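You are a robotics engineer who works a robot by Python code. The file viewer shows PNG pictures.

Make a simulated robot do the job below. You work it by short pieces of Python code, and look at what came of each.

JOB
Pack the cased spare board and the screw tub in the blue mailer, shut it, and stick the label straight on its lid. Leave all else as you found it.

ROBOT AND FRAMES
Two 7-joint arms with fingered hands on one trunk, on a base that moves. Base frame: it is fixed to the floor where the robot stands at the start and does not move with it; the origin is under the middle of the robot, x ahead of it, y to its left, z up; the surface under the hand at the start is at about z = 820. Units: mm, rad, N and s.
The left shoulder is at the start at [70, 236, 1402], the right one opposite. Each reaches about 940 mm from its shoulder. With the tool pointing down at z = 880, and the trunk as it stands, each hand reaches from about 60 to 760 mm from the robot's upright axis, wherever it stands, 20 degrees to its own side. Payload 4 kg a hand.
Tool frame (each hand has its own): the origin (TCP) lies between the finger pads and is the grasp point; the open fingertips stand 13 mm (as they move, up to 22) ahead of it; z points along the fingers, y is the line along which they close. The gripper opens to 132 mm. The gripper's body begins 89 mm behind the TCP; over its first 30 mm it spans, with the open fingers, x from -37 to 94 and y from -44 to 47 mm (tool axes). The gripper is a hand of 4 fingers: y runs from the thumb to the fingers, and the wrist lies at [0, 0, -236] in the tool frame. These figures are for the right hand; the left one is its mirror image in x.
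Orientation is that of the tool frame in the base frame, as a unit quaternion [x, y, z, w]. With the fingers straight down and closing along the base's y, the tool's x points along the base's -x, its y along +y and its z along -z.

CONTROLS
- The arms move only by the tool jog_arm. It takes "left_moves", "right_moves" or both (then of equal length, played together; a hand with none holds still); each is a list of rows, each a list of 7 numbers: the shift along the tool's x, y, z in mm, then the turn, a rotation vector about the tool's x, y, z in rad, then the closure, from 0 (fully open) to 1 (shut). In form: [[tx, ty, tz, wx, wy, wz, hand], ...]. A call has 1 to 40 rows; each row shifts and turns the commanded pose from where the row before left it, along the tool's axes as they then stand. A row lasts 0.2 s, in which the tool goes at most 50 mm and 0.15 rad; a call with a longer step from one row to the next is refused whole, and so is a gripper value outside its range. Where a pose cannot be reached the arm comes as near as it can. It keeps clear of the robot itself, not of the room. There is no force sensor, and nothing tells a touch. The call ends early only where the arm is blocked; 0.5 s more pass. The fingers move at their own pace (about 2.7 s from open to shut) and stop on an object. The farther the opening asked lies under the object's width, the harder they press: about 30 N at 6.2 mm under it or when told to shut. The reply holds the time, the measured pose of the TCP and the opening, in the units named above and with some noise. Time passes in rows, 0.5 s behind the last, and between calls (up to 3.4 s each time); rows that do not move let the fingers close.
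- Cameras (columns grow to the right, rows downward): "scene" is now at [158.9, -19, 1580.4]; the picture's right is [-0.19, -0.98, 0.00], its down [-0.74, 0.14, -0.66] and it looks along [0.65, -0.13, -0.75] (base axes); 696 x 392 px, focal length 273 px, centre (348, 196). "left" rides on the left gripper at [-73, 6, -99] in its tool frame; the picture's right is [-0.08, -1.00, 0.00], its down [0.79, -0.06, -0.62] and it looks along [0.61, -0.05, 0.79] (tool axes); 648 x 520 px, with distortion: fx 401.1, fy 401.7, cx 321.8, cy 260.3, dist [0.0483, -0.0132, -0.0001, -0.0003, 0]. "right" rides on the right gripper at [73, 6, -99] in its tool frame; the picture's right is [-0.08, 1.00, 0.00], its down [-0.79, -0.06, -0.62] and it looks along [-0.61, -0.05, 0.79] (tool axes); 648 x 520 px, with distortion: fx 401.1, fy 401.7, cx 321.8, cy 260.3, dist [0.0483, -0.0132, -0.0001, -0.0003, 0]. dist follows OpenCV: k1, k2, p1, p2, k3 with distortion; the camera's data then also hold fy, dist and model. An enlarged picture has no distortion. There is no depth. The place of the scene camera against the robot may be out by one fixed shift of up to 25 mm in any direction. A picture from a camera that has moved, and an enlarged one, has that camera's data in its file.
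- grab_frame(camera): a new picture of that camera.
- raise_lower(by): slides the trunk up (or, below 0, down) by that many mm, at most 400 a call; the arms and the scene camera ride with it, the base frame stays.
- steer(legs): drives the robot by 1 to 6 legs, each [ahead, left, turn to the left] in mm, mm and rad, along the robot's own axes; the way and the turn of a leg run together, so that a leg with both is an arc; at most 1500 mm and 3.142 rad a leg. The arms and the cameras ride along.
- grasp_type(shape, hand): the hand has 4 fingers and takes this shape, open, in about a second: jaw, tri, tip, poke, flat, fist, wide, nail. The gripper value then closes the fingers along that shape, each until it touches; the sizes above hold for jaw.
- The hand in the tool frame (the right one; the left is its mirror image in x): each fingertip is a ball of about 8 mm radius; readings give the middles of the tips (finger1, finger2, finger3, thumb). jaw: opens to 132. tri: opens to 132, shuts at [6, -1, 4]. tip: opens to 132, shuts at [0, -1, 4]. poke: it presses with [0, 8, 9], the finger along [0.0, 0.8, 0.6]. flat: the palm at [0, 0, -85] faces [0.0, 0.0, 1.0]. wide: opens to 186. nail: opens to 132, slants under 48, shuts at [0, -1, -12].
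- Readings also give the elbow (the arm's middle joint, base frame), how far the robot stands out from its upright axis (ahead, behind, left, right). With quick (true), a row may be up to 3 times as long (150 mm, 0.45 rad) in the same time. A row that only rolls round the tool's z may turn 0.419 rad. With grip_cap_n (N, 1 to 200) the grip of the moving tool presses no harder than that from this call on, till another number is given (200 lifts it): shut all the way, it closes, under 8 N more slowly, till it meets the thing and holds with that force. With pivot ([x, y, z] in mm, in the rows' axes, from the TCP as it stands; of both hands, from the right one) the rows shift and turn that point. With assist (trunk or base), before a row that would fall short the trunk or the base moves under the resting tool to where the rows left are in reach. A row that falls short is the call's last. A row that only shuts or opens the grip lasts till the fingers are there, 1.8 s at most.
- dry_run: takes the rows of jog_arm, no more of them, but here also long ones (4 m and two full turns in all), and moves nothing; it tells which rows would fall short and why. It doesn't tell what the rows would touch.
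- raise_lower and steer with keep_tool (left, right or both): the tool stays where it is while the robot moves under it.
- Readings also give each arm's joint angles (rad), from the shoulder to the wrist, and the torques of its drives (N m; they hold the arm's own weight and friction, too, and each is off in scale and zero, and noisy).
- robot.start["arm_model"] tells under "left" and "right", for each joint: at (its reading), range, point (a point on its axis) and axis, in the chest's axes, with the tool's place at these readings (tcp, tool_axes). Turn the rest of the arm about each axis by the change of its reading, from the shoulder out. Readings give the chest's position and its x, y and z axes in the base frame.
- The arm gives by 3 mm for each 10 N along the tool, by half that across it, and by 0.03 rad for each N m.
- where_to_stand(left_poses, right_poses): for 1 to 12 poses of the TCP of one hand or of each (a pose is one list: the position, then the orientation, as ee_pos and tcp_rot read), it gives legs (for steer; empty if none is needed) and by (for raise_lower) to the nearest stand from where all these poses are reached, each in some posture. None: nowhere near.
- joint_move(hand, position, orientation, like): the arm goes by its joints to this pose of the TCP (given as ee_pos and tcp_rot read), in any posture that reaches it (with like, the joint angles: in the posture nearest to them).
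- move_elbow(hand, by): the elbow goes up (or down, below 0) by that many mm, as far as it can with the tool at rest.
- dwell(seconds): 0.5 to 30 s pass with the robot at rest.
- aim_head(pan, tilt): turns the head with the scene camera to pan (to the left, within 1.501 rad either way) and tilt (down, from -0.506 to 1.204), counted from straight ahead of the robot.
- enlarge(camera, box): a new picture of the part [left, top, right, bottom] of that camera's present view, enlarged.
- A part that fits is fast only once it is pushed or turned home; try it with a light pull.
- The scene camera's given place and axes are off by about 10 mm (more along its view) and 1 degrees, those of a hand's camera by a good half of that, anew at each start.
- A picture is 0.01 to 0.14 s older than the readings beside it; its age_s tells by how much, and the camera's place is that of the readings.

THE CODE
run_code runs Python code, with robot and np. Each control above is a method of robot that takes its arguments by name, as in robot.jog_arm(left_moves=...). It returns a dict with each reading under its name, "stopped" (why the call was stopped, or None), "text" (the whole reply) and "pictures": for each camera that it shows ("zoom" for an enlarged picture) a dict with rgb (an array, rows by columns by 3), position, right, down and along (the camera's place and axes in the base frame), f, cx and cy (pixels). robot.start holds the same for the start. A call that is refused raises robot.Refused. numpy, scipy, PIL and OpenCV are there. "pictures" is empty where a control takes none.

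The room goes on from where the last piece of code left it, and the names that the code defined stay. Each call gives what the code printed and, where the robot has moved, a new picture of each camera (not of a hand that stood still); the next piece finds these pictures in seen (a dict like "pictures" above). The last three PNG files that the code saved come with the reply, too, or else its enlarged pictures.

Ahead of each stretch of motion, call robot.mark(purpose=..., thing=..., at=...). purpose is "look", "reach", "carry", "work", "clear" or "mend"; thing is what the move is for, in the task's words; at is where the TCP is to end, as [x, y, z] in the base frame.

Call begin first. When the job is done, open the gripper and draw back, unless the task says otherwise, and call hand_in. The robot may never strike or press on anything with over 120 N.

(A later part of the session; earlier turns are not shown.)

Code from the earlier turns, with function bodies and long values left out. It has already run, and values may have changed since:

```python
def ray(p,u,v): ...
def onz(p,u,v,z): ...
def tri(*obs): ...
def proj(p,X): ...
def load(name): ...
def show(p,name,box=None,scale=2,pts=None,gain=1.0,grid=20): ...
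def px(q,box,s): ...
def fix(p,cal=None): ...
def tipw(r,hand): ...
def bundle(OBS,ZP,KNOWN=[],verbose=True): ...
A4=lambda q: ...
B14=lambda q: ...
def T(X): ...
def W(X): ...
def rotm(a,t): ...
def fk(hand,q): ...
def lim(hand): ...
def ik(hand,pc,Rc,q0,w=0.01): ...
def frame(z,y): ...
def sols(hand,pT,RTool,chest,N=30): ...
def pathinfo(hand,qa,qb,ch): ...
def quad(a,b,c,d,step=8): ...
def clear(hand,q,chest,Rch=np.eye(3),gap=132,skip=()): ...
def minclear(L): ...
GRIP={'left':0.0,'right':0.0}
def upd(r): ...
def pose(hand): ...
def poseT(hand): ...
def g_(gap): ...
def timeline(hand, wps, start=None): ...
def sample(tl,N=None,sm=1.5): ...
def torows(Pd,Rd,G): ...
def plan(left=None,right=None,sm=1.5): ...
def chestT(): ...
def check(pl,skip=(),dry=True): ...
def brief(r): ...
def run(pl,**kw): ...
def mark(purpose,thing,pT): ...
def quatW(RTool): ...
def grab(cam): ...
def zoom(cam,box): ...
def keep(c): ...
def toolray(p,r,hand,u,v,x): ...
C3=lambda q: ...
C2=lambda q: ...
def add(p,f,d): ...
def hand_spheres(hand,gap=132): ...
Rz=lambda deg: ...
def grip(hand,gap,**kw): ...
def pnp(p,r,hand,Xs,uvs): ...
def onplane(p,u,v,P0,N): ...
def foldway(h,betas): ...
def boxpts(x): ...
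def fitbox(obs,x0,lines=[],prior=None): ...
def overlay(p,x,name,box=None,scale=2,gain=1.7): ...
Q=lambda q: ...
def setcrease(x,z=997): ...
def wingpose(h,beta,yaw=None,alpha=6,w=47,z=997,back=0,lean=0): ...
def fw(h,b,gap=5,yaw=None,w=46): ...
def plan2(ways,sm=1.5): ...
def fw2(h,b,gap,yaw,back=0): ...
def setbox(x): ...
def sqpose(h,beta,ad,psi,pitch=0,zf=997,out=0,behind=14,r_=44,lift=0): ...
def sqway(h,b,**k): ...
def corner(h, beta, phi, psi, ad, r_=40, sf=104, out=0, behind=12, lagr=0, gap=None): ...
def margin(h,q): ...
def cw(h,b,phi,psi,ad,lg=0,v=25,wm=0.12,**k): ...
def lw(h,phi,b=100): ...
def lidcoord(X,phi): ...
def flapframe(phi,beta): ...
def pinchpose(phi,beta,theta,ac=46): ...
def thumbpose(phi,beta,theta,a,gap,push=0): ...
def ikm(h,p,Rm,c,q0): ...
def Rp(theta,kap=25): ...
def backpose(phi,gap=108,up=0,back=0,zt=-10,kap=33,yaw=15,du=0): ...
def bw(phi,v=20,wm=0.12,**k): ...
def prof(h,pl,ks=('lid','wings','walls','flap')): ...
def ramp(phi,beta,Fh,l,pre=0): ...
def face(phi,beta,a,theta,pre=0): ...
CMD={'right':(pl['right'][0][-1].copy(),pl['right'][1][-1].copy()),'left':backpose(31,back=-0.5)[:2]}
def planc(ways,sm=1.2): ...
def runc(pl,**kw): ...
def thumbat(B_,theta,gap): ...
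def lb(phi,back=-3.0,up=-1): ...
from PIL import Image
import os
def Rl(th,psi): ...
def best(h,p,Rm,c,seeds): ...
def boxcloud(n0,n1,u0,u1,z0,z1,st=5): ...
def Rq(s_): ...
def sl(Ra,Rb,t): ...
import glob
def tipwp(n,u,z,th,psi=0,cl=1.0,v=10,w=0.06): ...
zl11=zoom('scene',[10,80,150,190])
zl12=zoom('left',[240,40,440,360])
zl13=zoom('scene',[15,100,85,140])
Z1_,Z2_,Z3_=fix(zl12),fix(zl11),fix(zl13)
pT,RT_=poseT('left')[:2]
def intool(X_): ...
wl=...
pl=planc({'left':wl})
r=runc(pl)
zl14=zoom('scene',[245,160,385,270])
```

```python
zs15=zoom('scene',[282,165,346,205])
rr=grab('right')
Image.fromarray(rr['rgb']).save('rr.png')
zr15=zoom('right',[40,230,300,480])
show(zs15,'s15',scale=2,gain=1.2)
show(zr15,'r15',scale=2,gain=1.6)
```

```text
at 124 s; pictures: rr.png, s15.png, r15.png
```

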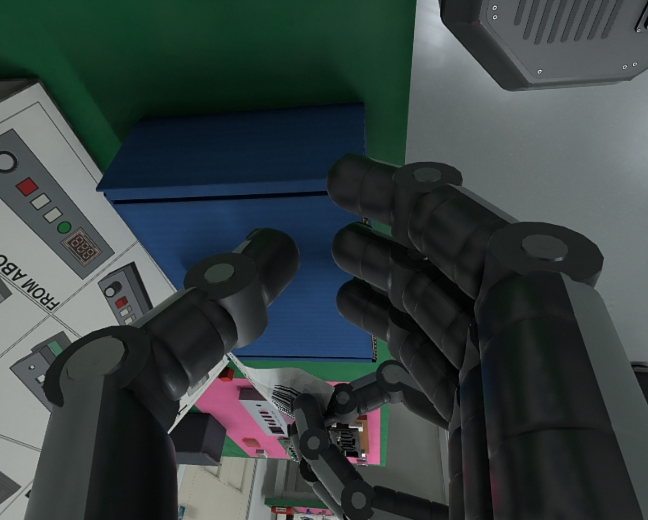

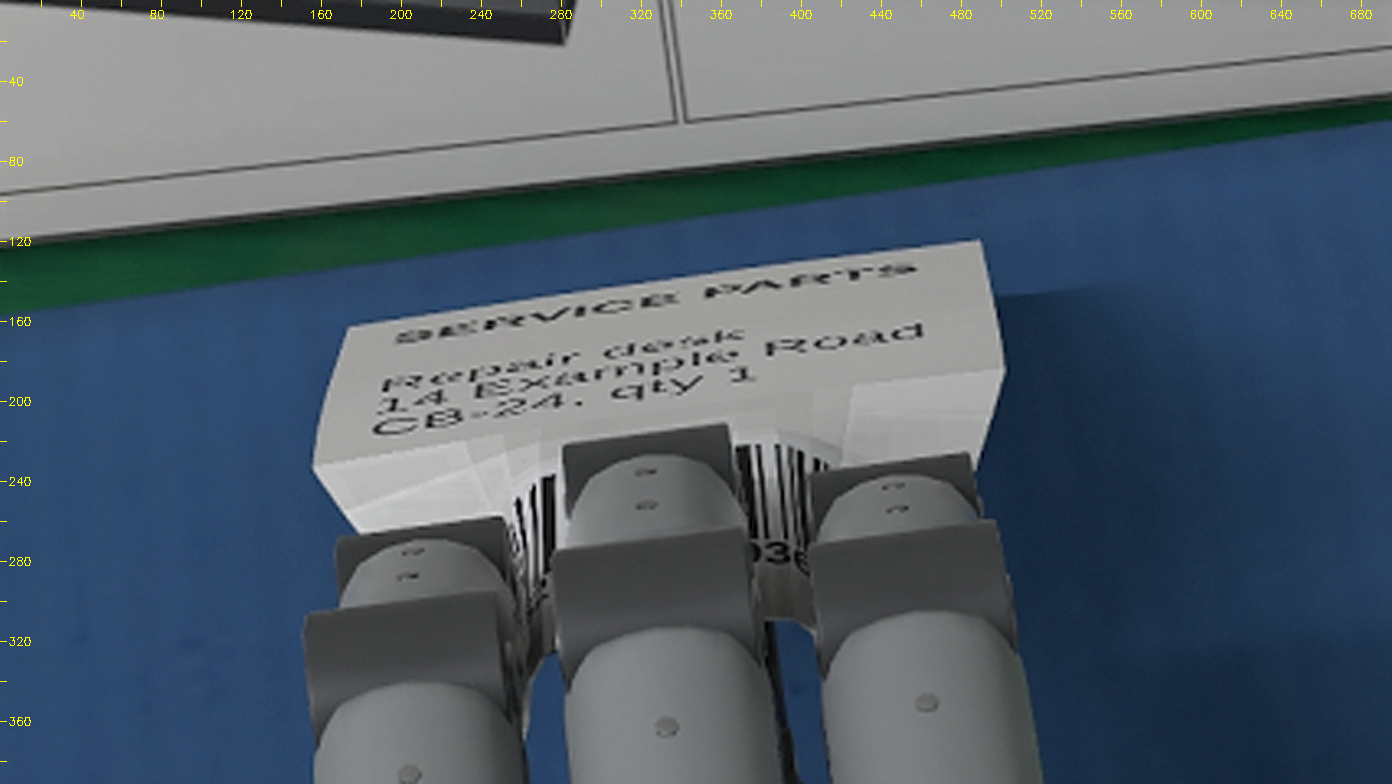

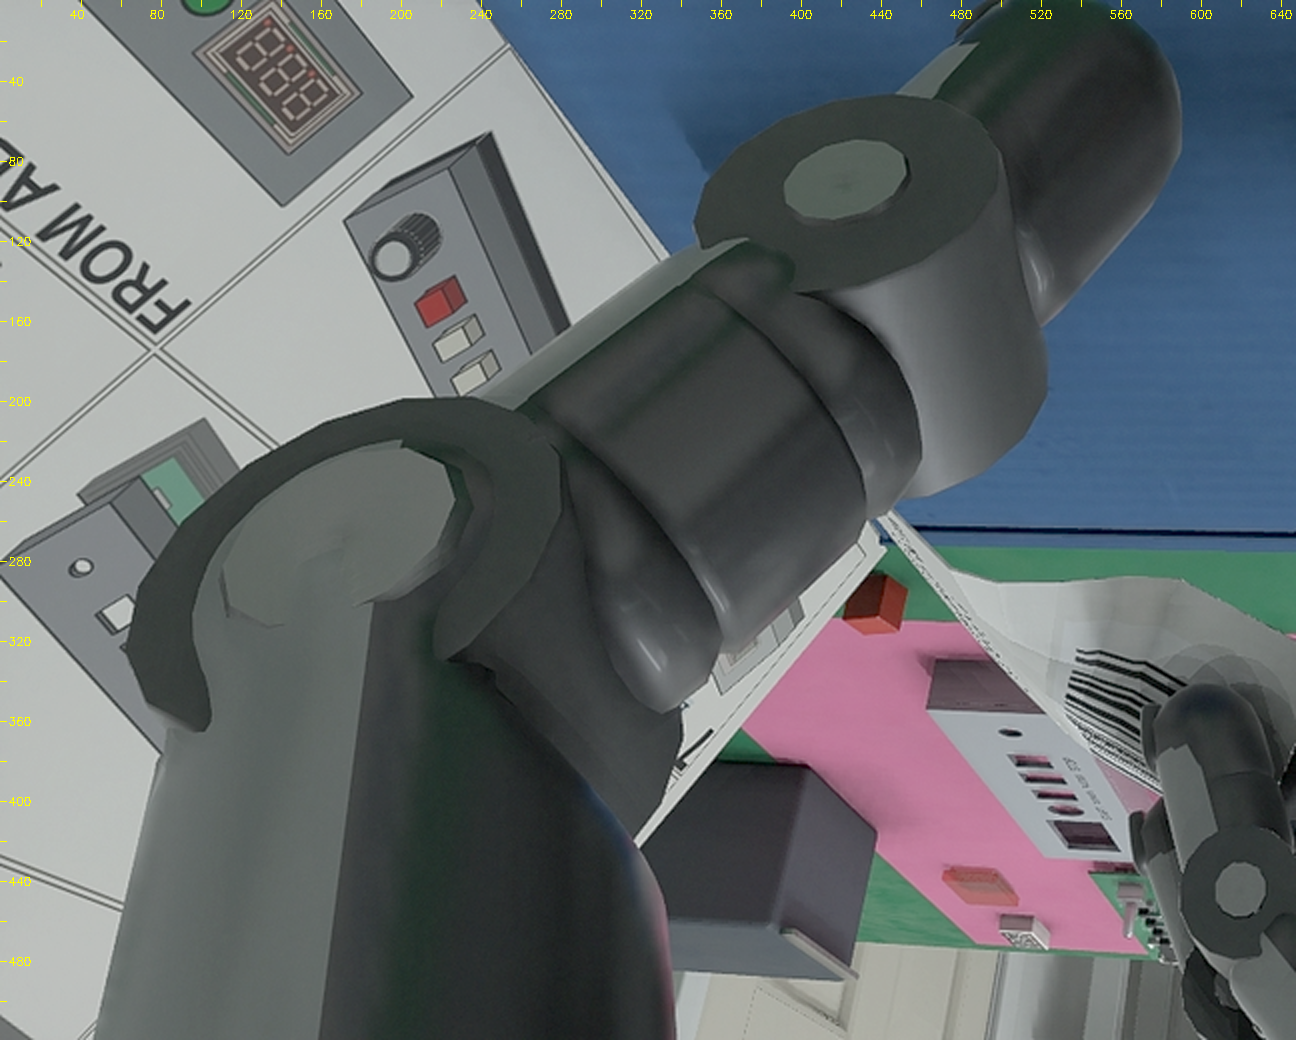

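```python
zl16=zoom('left',[320,40,460,260])
Zs=fix(zs15);Zl=fix(keep('left'));Z14s=fix(zl14)
X_,e=tri((Zs,490,120),(Zl,410,63));BRc=T(X_);print('BR',BRc,e)
X_,e=tri((Zs,502,183),(Zl,351,98));MRc=T(X_);print('MR',MRc,e)
BLc=T(onz(Zs,174,163,BRc[2]));print('BL',BLc,np.linalg.norm(BLc-BRc),np.degrees(np.arctan2(BRc[0]-BLc[0],BLc[1]-BRc[1])))
MLc=T(onz(Zs,156,233,MRc[2]));print('ML',MLc,np.linalg.norm(MLc-MRc),np.degrees(np.arctan2(MRc[0]-MLc[0],MLc[1]-MRc[1])))
print('axis',np.degrees(np.arctan2((BLc+BRc-MLc-MRc)[1],(BLc+BRc-MLc-MRc)[0])),np.linalg.norm(BRc-MRc))
lid2={'BL':(184,81),'BR':(483,39),'FR':(527,222),'FL':(191,275)}
Lc2={k:T(onz(Z14s,*v,891.5)) for k,v in lid2.items()};print(Lc2,np.mean(list(Lc2.values()),0))
print(poseT('left')[0]+4.8*poseT('left')[1][:,2])
```

```text
BR [ 493.68 -272.52  916.18] [1.5, 1.5]
MR [ 446.94 -272.34  958.67] [1.3, 1.3]
BL [ 492.74 -196.9   916.18] 75.62171962803978 0.7105702002984764
ML [ 445.4  -196.98  958.67] 75.36861949381051 1.1686536506310905
axis -0.06374667804616226 63.16201595155663
{'BL': array([ 516.08, -127.39,  891.5 ]), 'BR': array([ 522.2, -338.1,  891.5]), 'FR': array([ 376.13, -343.31,  891.5 ]), 'FL': array([ 370.49, -131.35,  891.5 ])} [ 446.22 -235.04  891.5 ]
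[ 410.07 -237.1   980.72]
at 124 s; pictures: 194_zoom.png
```

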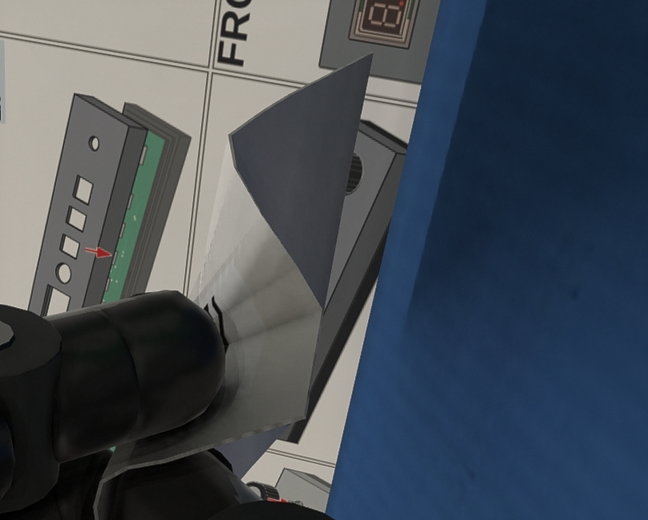

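```python
LIDC=np.array([446.0,-235.1,891.5]);LIDY=1.7
def lidpt(a,b,h=0.): return LIDC+Rz(LIDY)@np.array([a,b,0.])+np.array([0,0,h])
far=(BRc+BLc)/2
tgt=lidpt(57.3,0,4.0)
p,Rm=CMD['left']
dR=Rz(0.9)
pn=tgt+dR@(p-far);Rn=dR@Rm
print(far,tgt,pn+4.8*Rn[:,2])
def Rpr(lean=9,side=0):
    t=np.radians(lean)
    return Rz(LIDY)@frame([np.sin(t),np.sin(np.radians(side)),-np.cos(t)],[-np.cos(t),0,-np.sin(t)])
GP=8.0
def prwp(a,b,h,lean=9,v=12,gap=GP):
    # middle finger ball centre over lid point (a,b), its underside h above the lid
    Rm=Rpr(lean); c=lidpt(a,b,h+8.5)
    return (c-Rm@np.array([0,gap/2+8.3,4.8]),Rm,g_(gap),v,0.08)
wr=[(np.array([440,-375,965.]),sl(CMD['right'][1],Rpr(),0.55),GRIP['right'],28,0.08),prwp(46,-92,38,v=24,gap=10)]
wl=[(p+(pn-p)*np.array([0.8,0.8,0.5]),sl(Rm,Rn,0.8),1.0,8,0.05),(pn,Rn,1.0,6,0.05)]
pl=planc({'left':wl,'right':wr})
check(pl,skip=('flap','wings'),dry=False)
print(wr[-1][0])
```

```text
[ 493.21 -234.71  916.18] [ 503.27 -233.4   895.5 ] [ 421.1  -235.98  961.32]
left 7 rows; ik err 0.0 q [-0.24, 0.06, -1.09, 2.0, 1.16, -0.19, -0.32] {'guide': 232, 'keypad': 187, 'lid': 23, 'burn': 469, 'wall': 472, 'sign': 600, 'walls': 21, 'disp': 586, 'parts': 397, 'table': 85}
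right 7 rows; ik err 0.0 q [1.59, 0.42, -1.82, 1.73, -1.29, -0.17, -0.29] {'guide': 92, 'keypad': 89, 'lid': 37, 'burn': 326, 'wall': 339, 'sign': 450, 'walls': 39, 'disp': 638, 'parts': 463, 'table': 106}
[ 507.09 -325.33  944.82]
at 124 s; pictures: none, as the robot has not moved
```

```python
mark('carry','label',pn)
r=runc(pl)
zs17=zoom('scene',[282,165,346,205])
zl17=zoom('left',[320,20,460,240])
zr17=zoom('right',[200,200,480,480])
```

```text
left T [ 414.39 -237.78  961.8 ] z [0.97, 0.04, -0.24] y [0.24, 0.01, 0.97] gap 0.0 q [-0.257, 0.061, -1.096, 1.995, 1.155, -0.168, -0.319] elbow [-35.04 -10.09 988.6 ]
right T [ 508.03 -326.1   945.  ] z [0.16, 0.01, -0.99] y [-0.99, -0.03, -0.16] gap 10.1 q [1.621, 0.426, -1.869, 1.765, -1.239, -0.164, -0.265] elbow [ 372.46 -588.44 1335.5 ]
stopped None t 126.1 base [125.4, -202.8, 0.674] chest [ -23.89 -238.63 1328.4 ]
left joints allow a turn about the tool's z of [2.618, -2.443]
right joints allow a turn about the tool's z of [3.316, -2.967]
off {'right': array([ 0.94, -0.77,  0.18]), 'left': array([-2.05, -1.6 , -0.68])}
at 126 s; pictures: scene, right, left, 196_zoom.png, 197_zoom.png, 198_zoom.png
```

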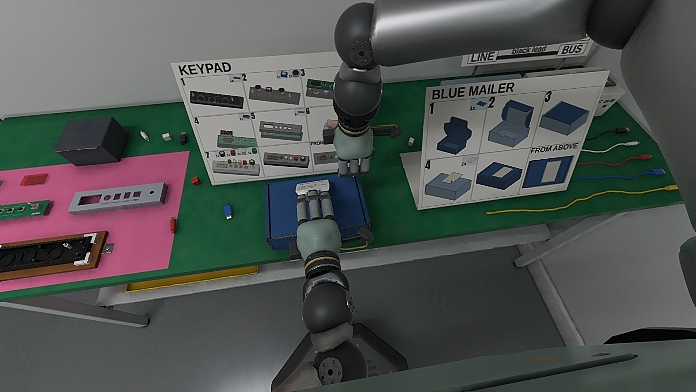

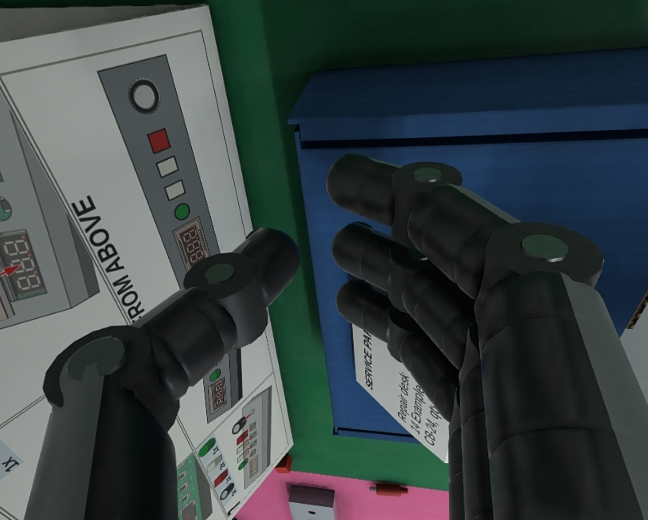

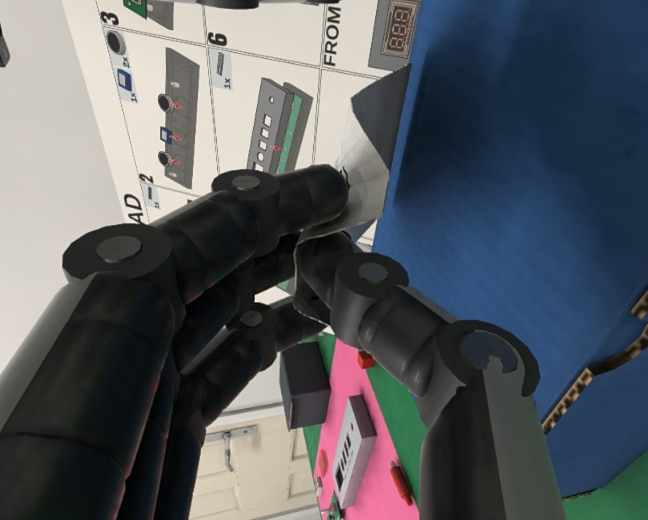

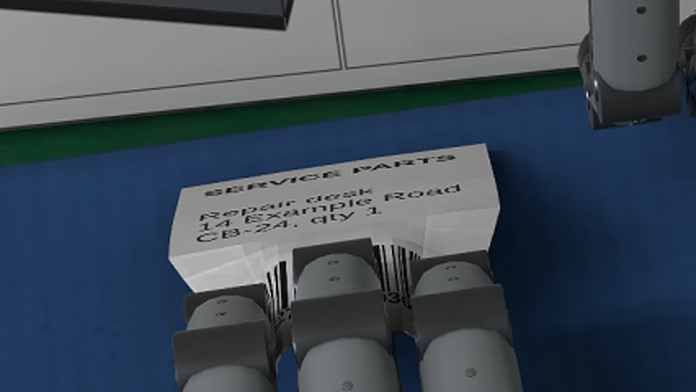

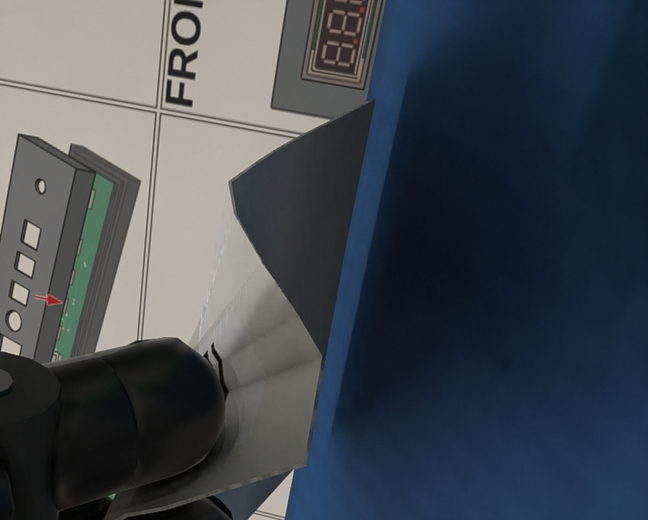

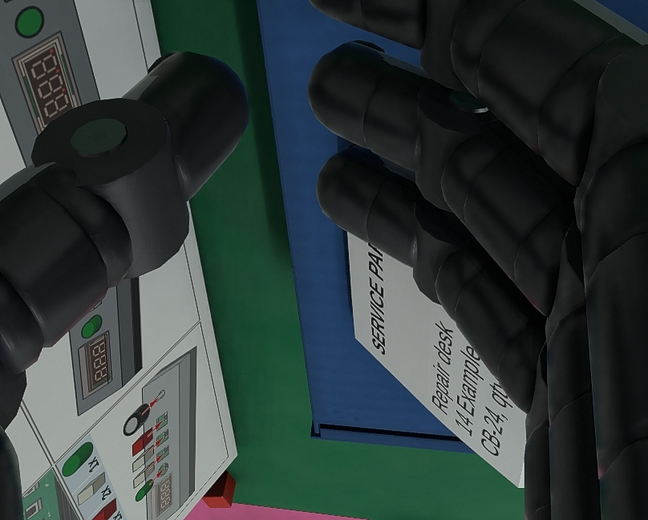

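```python
Zs,Zl,Zr=fix(zs17),fix(zl17),fix(zr17)
def inlid(X): return Rz(-LIDY)@(np.array(X)-LIDC)
X_,e=tri((Zs,486,144),(Zl,374,100));BRc=T(X_);print('BR',inlid(BRc),e)
X_,e=tri((Zs,182,188),(Zr,356,339));BLc=T(X_);print('BL',inlid(BLc),e)
X_,e=tri((Zs,500,206),(Zl,229,181));print('MR',inlid(T(X_)),e)
X_,e=tri((Zs,168,257),(Zr,518,485));print('ML',inlid(T(X_)),e)
print('lid BL by right cam',inlid(T(onz(Zr,320,423,891.5))))
print('back edge scene',inlid(T(onz(Zs,0,166,891.5))),inlid(T(onz(Zs,570,87,891.5))))
for h in (2,4,6,8): print(h,inlid(T(onz(Zs,486,144,891.5+h))),inlid(T(onz(Zs,182,188,891.5+h))))
```

```text
BR [ 56.18 -37.58   4.75] [1.3, 1.3]
BL [54.27 37.83  8.33] [0.0, 0.0]
MR [  9.53 -36.76  47.48] [1.0, 1.0]
ML [ 7.51 38.51 49.54] [0.4, 0.4]
lid BL by right cam [ 71.91 108.53   0.  ]
back edge scene [74.43 83.46  0.  ] [ 74.03 -62.92   0.  ]
2 [ 58.72 -38.88   2.  ] [58.52 38.4   2.  ]
4 [ 57.36 -38.8    4.  ] [57.16 38.22  4.  ]
6 [ 56.   -38.71   6.  ] [55.8  38.03  6.  ]
8 [ 54.63 -38.62   8.  ] [54.44 37.84  8.  ]
at 126 s; pictures: none, as the robot has not moved
```

```python
pm,Rmm=poseT('left')[:2];tipm=pm+4.8*Rmm[:,2];print(inlid(tipm))
p,Rm=CMD['left'];tipc=p+4.8*Rm[:,2];offL=tipc-tipm;print(offL)
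bL=inlid(tipm)[1]
PSI=np.degrees(np.arctan2(Rm[1,2],Rm[0,2]));print(PSI)
def lw(a,h,th,v=6,cl=1.0,b=None):
    c=lidpt(a,bL if b is None else b,h)+offL
    return tipwp(*c,th,PSI,cl=cl,v=v,w=0.04)
wl=[lw(-25.3,63.5,14,v=4),lw(-31.8,55,15),lw(-36.6,47,16.5),lw(-39.0,40,18)]
pl=planc({'left':wl})
check(pl,skip=('flap','wings'),dry=False)
mark('carry','label',wl[-1][0])
r=runc(pl)
zs18=zoom('scene',[282,165,346,205])
zl18=zoom('left',[280,20,460,300])
zr18=zoom('right',[200,200,480,480])
```

```text
[-27.02  -1.71  69.13]
[2.05 1.63 0.69]
2.500000000000028
left 8 rows; ik err 0.0 q [-0.27, 0.05, -1.08, 1.96, 1.15, -0.21, -0.29] {'guide': 229, 'keypad': 183, 'lid': 9, 'burn': 468, 'wall': 471, 'sign': 599, 'walls': 8, 'disp': 585, 'parts': 393, 'table': 61}
left T [ 403.04 -235.72  931.5 ] z [0.95, 0.04, -0.31] y [0.31, 0.01, 0.95] gap 0.0 q [-0.284, 0.063, -1.082, 1.965, 1.15, -0.199, -0.288] elbow [-43.76  -8.07 988.9 ]
right T [ 508.09 -326.02  945.  ] z [0.16, 0.01, -0.99] y [-0.99, -0.03, -0.16] gap 10.1 q [1.621, 0.426, -1.869, 1.765, -1.239, -0.164, -0.265] elbow [ 372.46 -588.44 1335.5 ]
stopped None t 128.2 base [125.4, -202.8, 0.674] chest [ -23.96 -238.57 1328.4 ]
left joints allow a turn about the tool's z of [2.793, -2.269]
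off {'right': array([ 1.  , -0.69,  0.18]), 'left': array([-1.52,  0.82, -2.18])}
at 128 s; pictures: scene, left, 201_zoom.png, 202_zoom.png, 203_zoom.png
```

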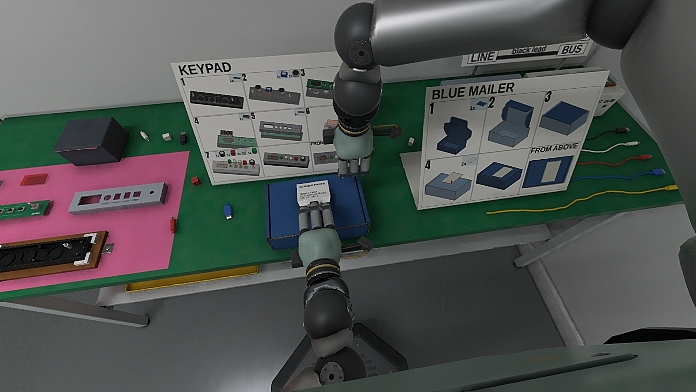

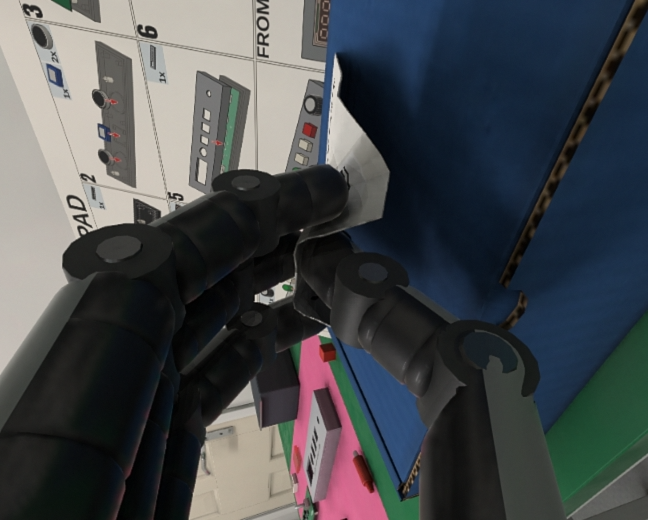

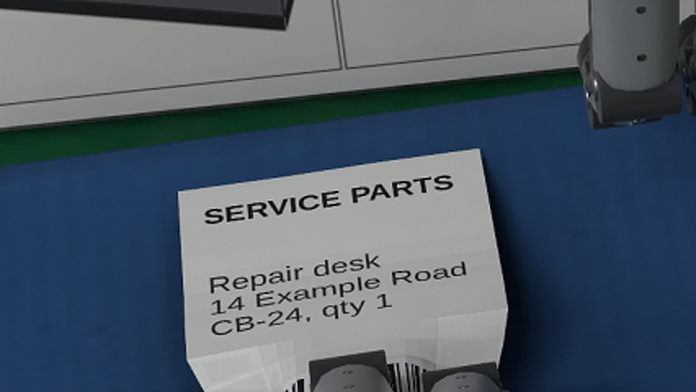

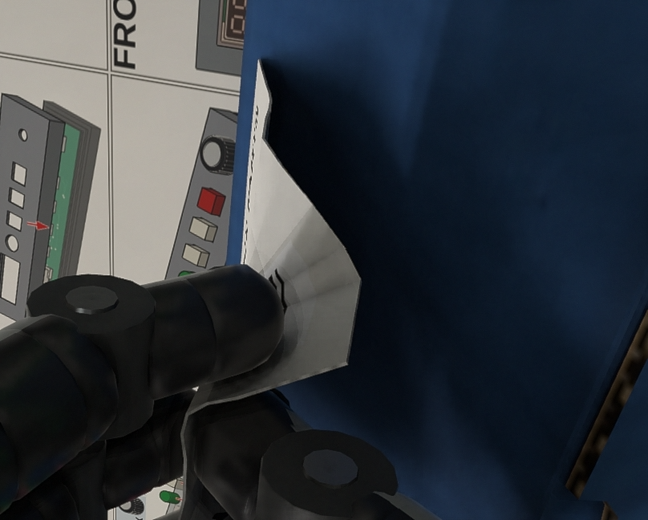

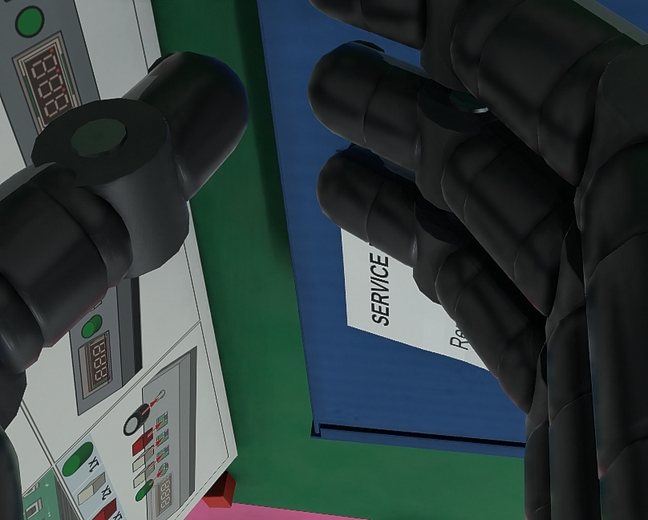

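```python
Zs,Zl,Zr=fix(zs18),fix(zl18),fix(zr18)
a1=inlid(T(onz(Zs,480,149,892)));a2=inlid(T(onz(Zs,178,192,892)));print(a1,a2,np.degrees(np.arctan2(a1[0]-a2[0],a2[1]-a1[1])))
print(inlid(T(onz(Zr,348,325,892))))
X_,e=tri((Zs,480,149),(Zl,260,60));print('BR',inlid(T(X_)),e)
X_,e=tri((Zs,178,192),(Zr,348,325));print('BL',inlid(T(X_)),e)
X_,e=tri((Zs,508,308),(Zl,265,139));print('MR',inlid(T(X_)),e); hM=inlid(T(X_))[2]
print('ML',inlid(T(onz(Zs,187,359,891.5+hM))))
pm,Rmm=poseT('left')[:2];print(inlid(pm+4.8*Rmm[:,2]))
```

```text
[ 58.4  -37.16   0.5 ] [58.43 39.7   0.5 ] -0.023399508799078844
[57.84 41.96  0.5 ]
BR [ 59.51 -36.19  -1.87] [1.1, 1.1]
BL [57.49 39.59  2.07] [0.1, 0.1]
MR [ -0.64 -35.68  18.27] [1.1, 1.1]
ML [-0.95 39.82 18.27]
[-38.4   0.7  38.5]
at 128 s; pictures: none, as the robot has not moved
```

```python
wr=[prwp(47,-40,32,v=30,gap=10),prwp(47,1,16,v=22,gap=10),prwp(47,1,3,v=9,gap=10),prwp(47,1,-3.5,v=4,gap=10)]
pl=planc({'right':wr})
check(pl,skip=('flap','wings'),dry=False)
mark('work','label',wr[-1][0])
r=runc(pl)
print([inlid(T(t)) for t in tipw(r,'right')], r['right_joint torques'])
wl=[lw(-39.0,46,18,v=3,cl=g_(12))]
pl=planc({'left':wl})
check(pl,skip=('flap','wings'),dry=False)
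mark('clear','label',wl[-1][0])
r=runc(pl)
print(r['left_fingertips'],[inlid(T(t)) for t in tipw(r,'left')])
```

```text
right 9 rows; ik err 0.0 q [1.53, 0.14, -1.89, 1.51, -1.21, -0.17, -0.22] {'guide': 94, 'keypad': 71, 'lid': -4, 'burn': 327, 'wall': 339, 'sign': 450, 'walls': 1, 'disp': 549, 'parts': 365, 'table': 64}
left T [ 403.5  -235.45  931.5 ] z [0.95, 0.04, -0.31] y [0.31, 0.01, 0.95] gap 0.0 q [-0.283, 0.063, -1.08, 1.963, 1.148, -0.201, -0.286] elbow [-43.76  -8.07 988.9 ]
right T [ 505.22 -232.65  906.9 ] z [0.16, 0.01, -0.99] y [-0.99, -0.03, -0.16] gap 10.1 q [1.529, 0.157, -1.868, 1.539, -1.223, -0.19, -0.211] elbow [ 391.76 -494.71 1304.6 ]
stopped None t 130.4 base [125.4, -202.8, 0.674] chest [ -24.23 -238.74 1328.9 ]
right joints allow a turn about the tool's z of [3.316, -3.142]
off {'right': array([-0.11, -0.31,  3.58]), 'left': array([-1.06,  1.08, -2.18])}
[array([ 48.  , -22.64,   8.9 ]), array([48.76,  0.97,  8.32]), array([48.18, 23.87,  8.54]), array([73.92,  1.59, 14.35])] [15.22, 1.47, 5.93, -1.01, -0.16, -0.14, 0.3]
left 4 rows; ik err 0.0 q [-0.28, 0.05, -1.08, 1.97, 1.15, -0.21, -0.31] {'guide': 229, 'keypad': 183, 'lid': 9, 'burn': 472, 'wall': 481, 'sign': 606, 'walls': 8, 'disp': 589, 'parts': 393, 'table': 61}
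left T [ 401.96 -235.63  938.8 ] z [0.95, 0.04, -0.31] y [0.31, 0.01, 0.95] gap 16.4 q [-0.286, 0.056, -1.086, 1.981, 1.155, -0.204, -0.311] elbow [-42.2  -12.22 990.3 ]
right T [ 505.4  -231.77  906.8 ] z [0.16, 0.01, -0.99] y [-0.99, -0.03, -0.16] gap 9.8 q [1.531, 0.159, -1.868, 1.541, -1.223, -0.192, -0.211] elbow [ 394.82 -494.06 1305.9 ]
stopped None t 132.3 base [125.4, -202.8, 0.674] chest [ -24.46 -238.56 1328.9 ]
left joints allow a turn about the tool's z of [2.618, -2.269]
off {'right': array([0.07, 0.56, 3.48]), 'left': array([-2.6 ,  0.9 , -0.88])}
[[-22.8, 15.0, 5.0], [0.0, 13.6, 5.2], [23.1, 14.4, 5.8], [-0.5, -20.2, 3.3]] [array([-34.46, -21.97,  59.98]), array([-34.89,   0.83,  58.63]), array([-34.27,  23.93,  59.25]), array([-47.13,   0.29,  27.07])]
at 132 s; pictures: scene, right, left
```

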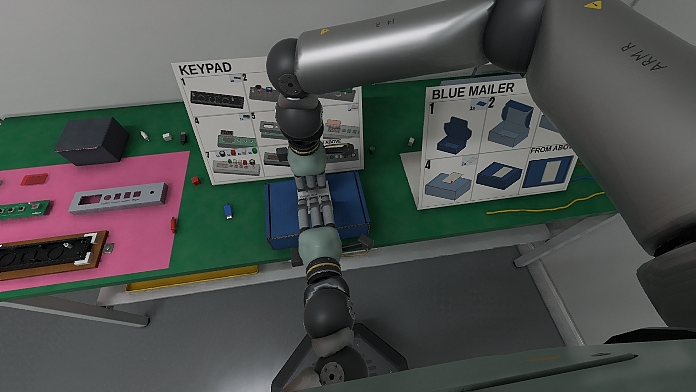

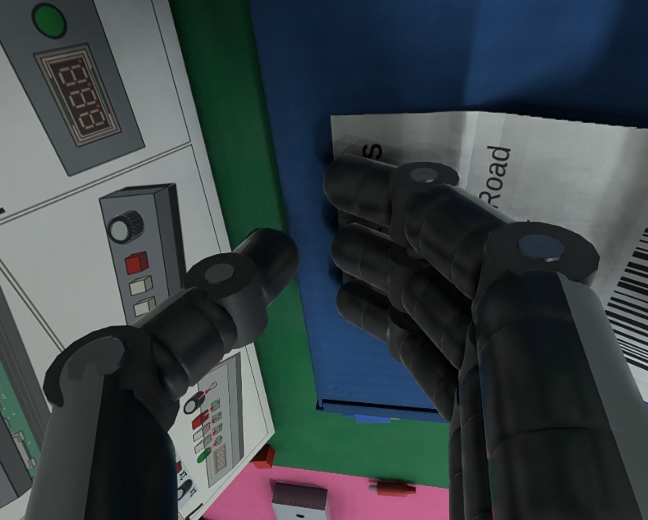

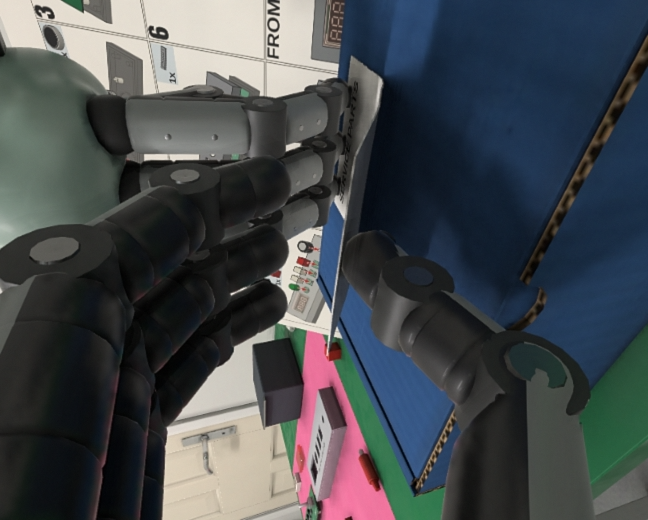

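```python
Rr=fix(keep('right'))
print('kink',inlid(T(onz(Rr,477,111,892))),'corner',inlid(T(onz(Rr,331,116,892))))
wl=[lw(-52,44,18,v=5,cl=g_(16)),lw(-66,41,18,v=6,cl=g_(18)),lw(-88,46,19,v=11,cl=g_(20))]
pl=planc({'left':wl})
check(pl,skip=('flap','wings'),dry=False)
prof('left',pl,('lid','walls'))
mark('clear','label',wl[-1][0])
r=runc(pl)
zs19=zoom('scene',[270,165,370,255])
```

```text
kink [ 16.62 -35.99   0.5 ] corner [ 54.79 -36.39   0.5 ]
left 9 rows; ik err 0.0 q [-0.37, 0.07, -1.15, 2.03, 1.21, -0.14, -0.34] {'guide': 232, 'keypad': 185, 'lid': 13, 'burn': 472, 'wall': 481, 'sign': 606, 'walls': 12, 'disp': 589, 'parts': 396, 'table': 62}
[12, 12, 13, 14, 15, 15, 16, 19, 24, 26]
left T [ 353.36 -237.73  938.  ] z [0.95, 0.04, -0.32] y [0.32, 0.01, 0.95] gap 20.3 q [-0.382, 0.08, -1.159, 2.046, 1.208, -0.126, -0.354] elbow [-75.94  -5.14 997.8 ]
right T [ 505.74 -232.3   908.3 ] z [0.16, 0.01, -0.99] y [-0.99, -0.03, -0.16] gap 10.7 q [1.534, 0.154, -1.866, 1.538, -1.234, -0.182, -0.208] elbow [ 392.63 -491.83 1302.1 ]
stopped None t 134.6 base [125.4, -202.8, 0.674] chest [ -26.64 -240.03 1325.8 ]
left joints allow a turn about the tool's z of [2.618, -1.92]
off {'right': array([0.41, 0.04, 4.98]), 'left': array([-2.25,  0.26, -1.76])}
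at 135 s; pictures: scene, left, 209_zoom.png
```

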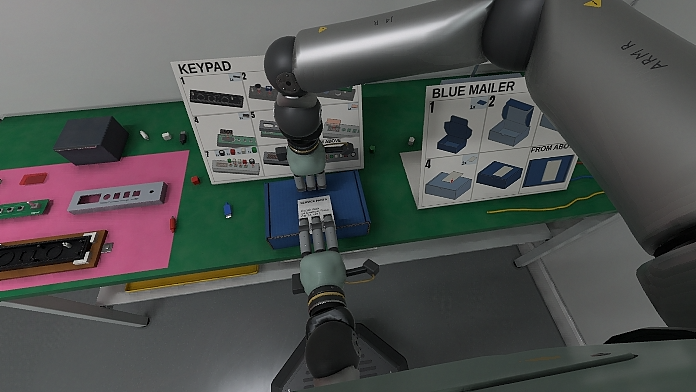

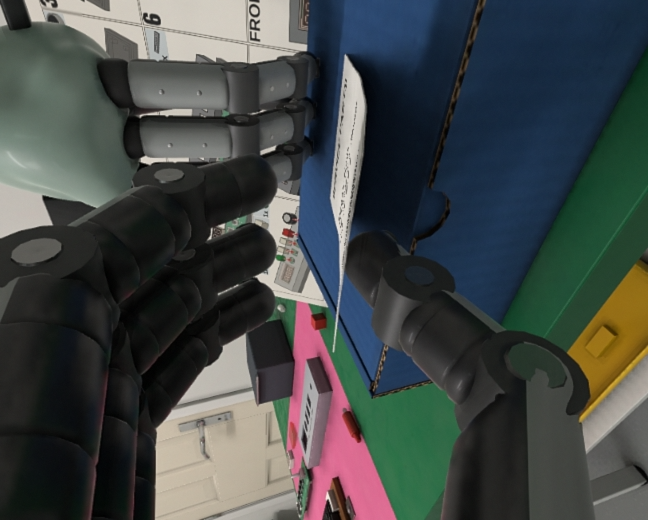

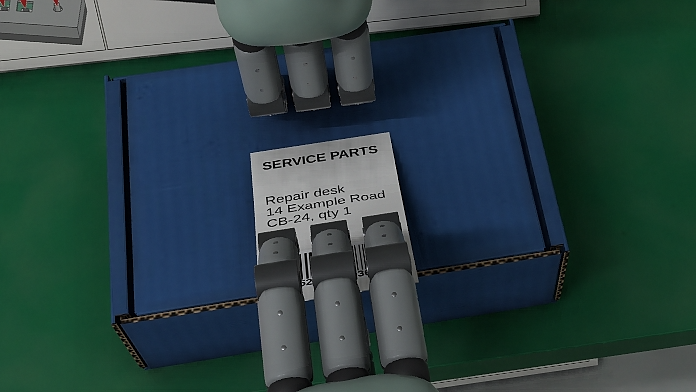

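```python
zl19=zoom('left',[290,200,420,360])
zl20=zoom('left',[280,30,420,250])
rr=grab('right');Image.fromarray(rr['rgb']).save('rr.png')
show(zl19,'l19',scale=2,gain=1.6)
show(zl20,'l20',scale=2,gain=1.3)
print([inlid(T(t)) for t in tipw(r,'right')], r['right_joint torques'])
print([inlid(T(t)) for t in tipw(r,'left')], r['left_fingertips'])
Zs=fix(zs19)
print(inlid(T(onz(Zs,389,132,892))),inlid(T(onz(Zs,250,153,892))))
print({k:inlid(T(onz(Zs,*v,891.5))) for k,v in {'BL':(127,79),'BR':(494,26),'FR':(545,250),'FL':(135,313)}.items()})
```

```text
[array([ 46.36, -21.72,   9.36]), array([46.52,  0.78,  9.91]), array([47.01, 24.48,  9.72]), array([74.46,  1.91, 15.71])] [15.09, 2.05, 5.48, -1.0, 0.27, -0.35, 0.31]
[array([-82.03, -23.23,  61.57]), array([-81.92,  -0.23,  61.95]), array([-82.16,  23.67,  61.3 ]), array([-95.65,   0.96,  25.11])] [[-23.4, 17.7, 5.0], [-0.4, 18.1, 5.2], [23.5, 17.4, 5.4], [0.8, -21.2, 4.1]]
[ 11.58 -35.34   0.5 ] [11.33 41.38  0.5 ]
{'BL': array([ 72.04, 105.93,   0.  ]), 'BR': array([  73.01, -106.23,    0.  ]), 'FR': array([ -73.42, -105.45,    0.  ]), 'FL': array([-71.92, 106.55,   0.  ])}
at 135 s; pictures: rr.png, l19.png, l20.png
```

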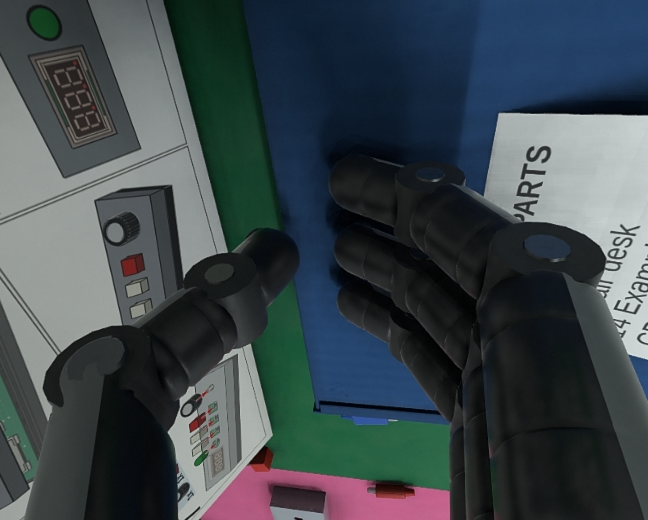

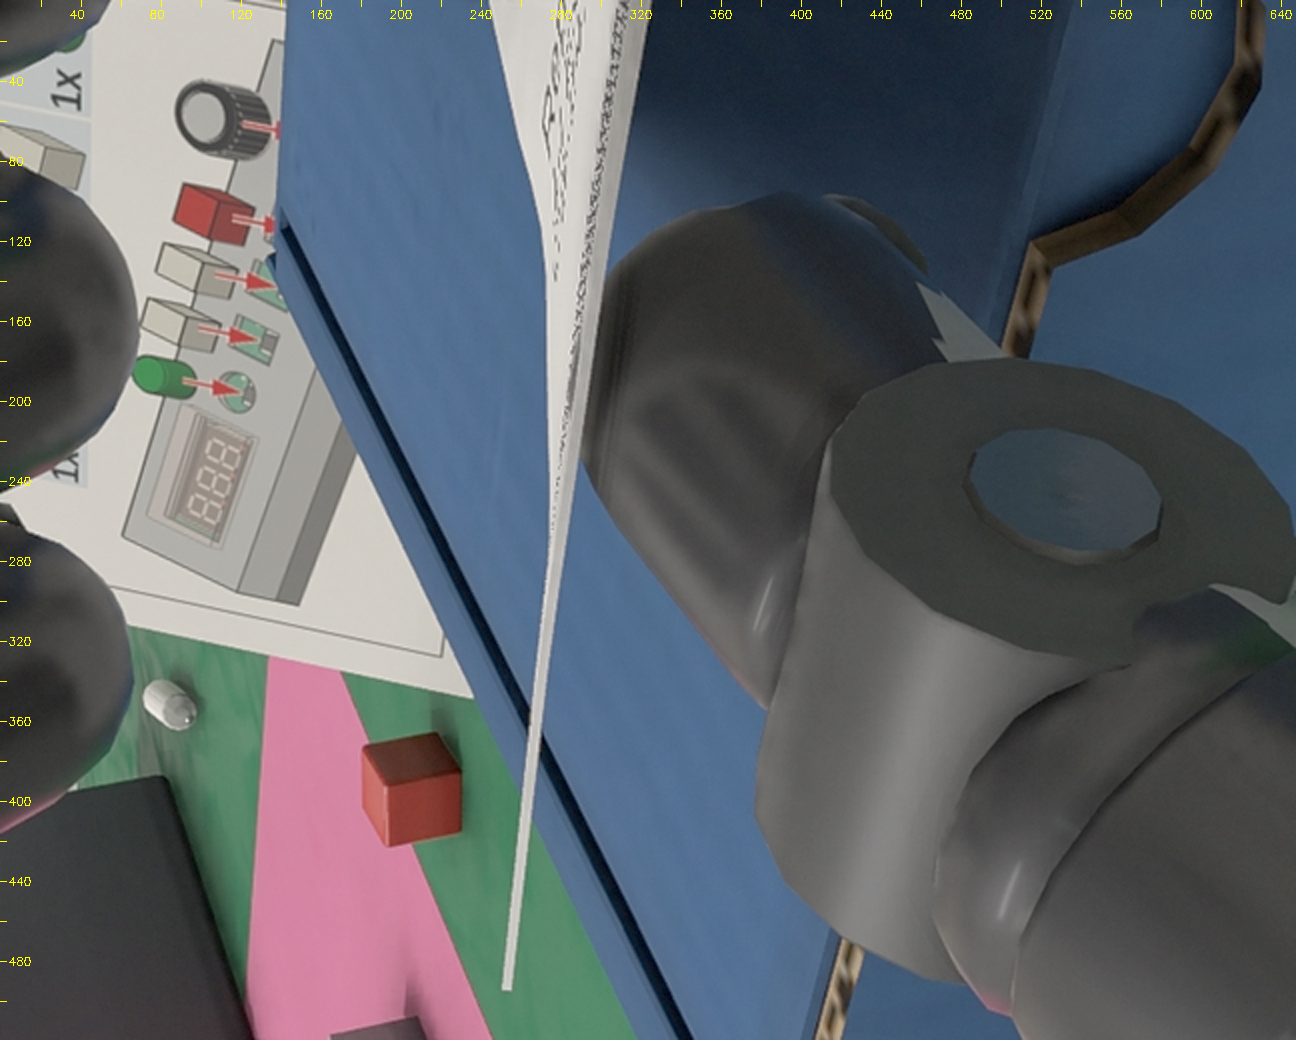

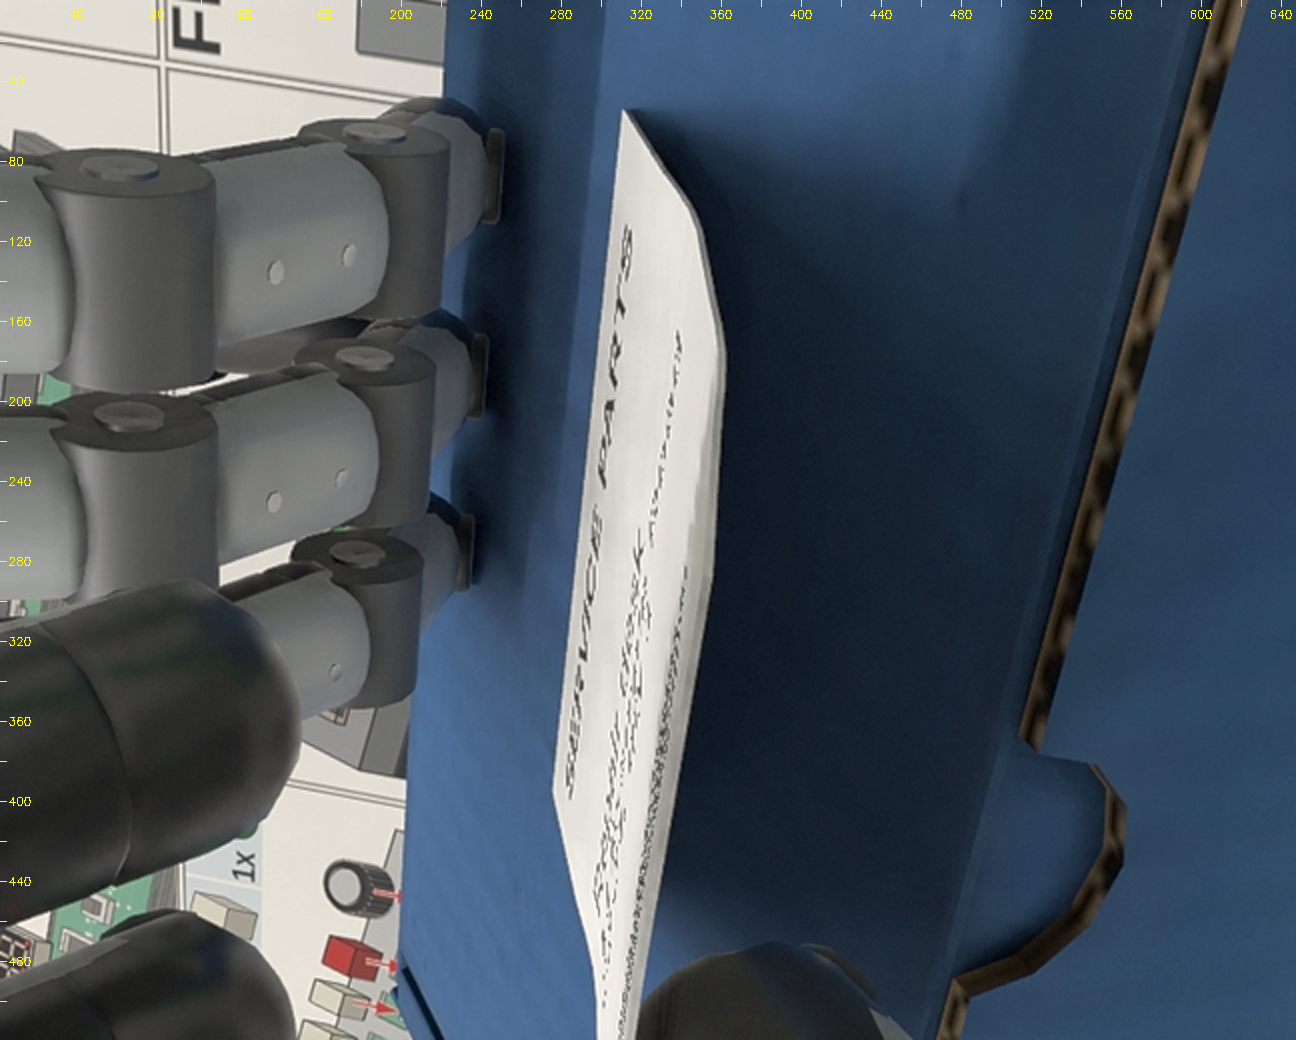

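```python
fs=sorted(glob.glob('pics/*_left.png'))[-4:];print(fs)
Lb=load(os.path.basename(fs[-2])[:-4]) if False else None
import json
for f in fs: print(f, T(np.array(json.load(open(f[:-4]+'.json'))['position'])))
```

```text
['pics/199_left.png', 'pics/204_left.png', 'pics/207_left.png', 'pics/210_left.png']
pics/199_left.png [ 323.52 -312.99  990.2 ]
pics/204_left.png [ 314.47 -312.36  967.2 ]
pics/207_left.png [ 313.7  -313.67  973.8 ]
pics/210_left.png [ 264.82 -314.01  976.2 ]
at 135 s; pictures: none, as the robot has not moved
```

```python
Lb=load('207_left');Lb['cam']='left'
La=load('210_left');La['cam']='left'
show(Lb,'b',box=[300,40,420,260],scale=5,gain=1.3,grid=10)
show(La,'a',box=[300,40,420,260],scale=5,gain=1.3,grid=10)
Rb=load(os.path.basename(sorted(glob.glob('pics/20*_right.png'))[-1])[:-4]);Rb['cam']='right'
print(sorted(glob.glob('pics/20*_right.png')))
show(Rb,'rb',box=[300,80,648,300],scale=3.5,gain=1.5)
```

```text
['pics/204_right.png', 'pics/207_right.png']
at 135 s; pictures: b.png, a.png, rb.png
```

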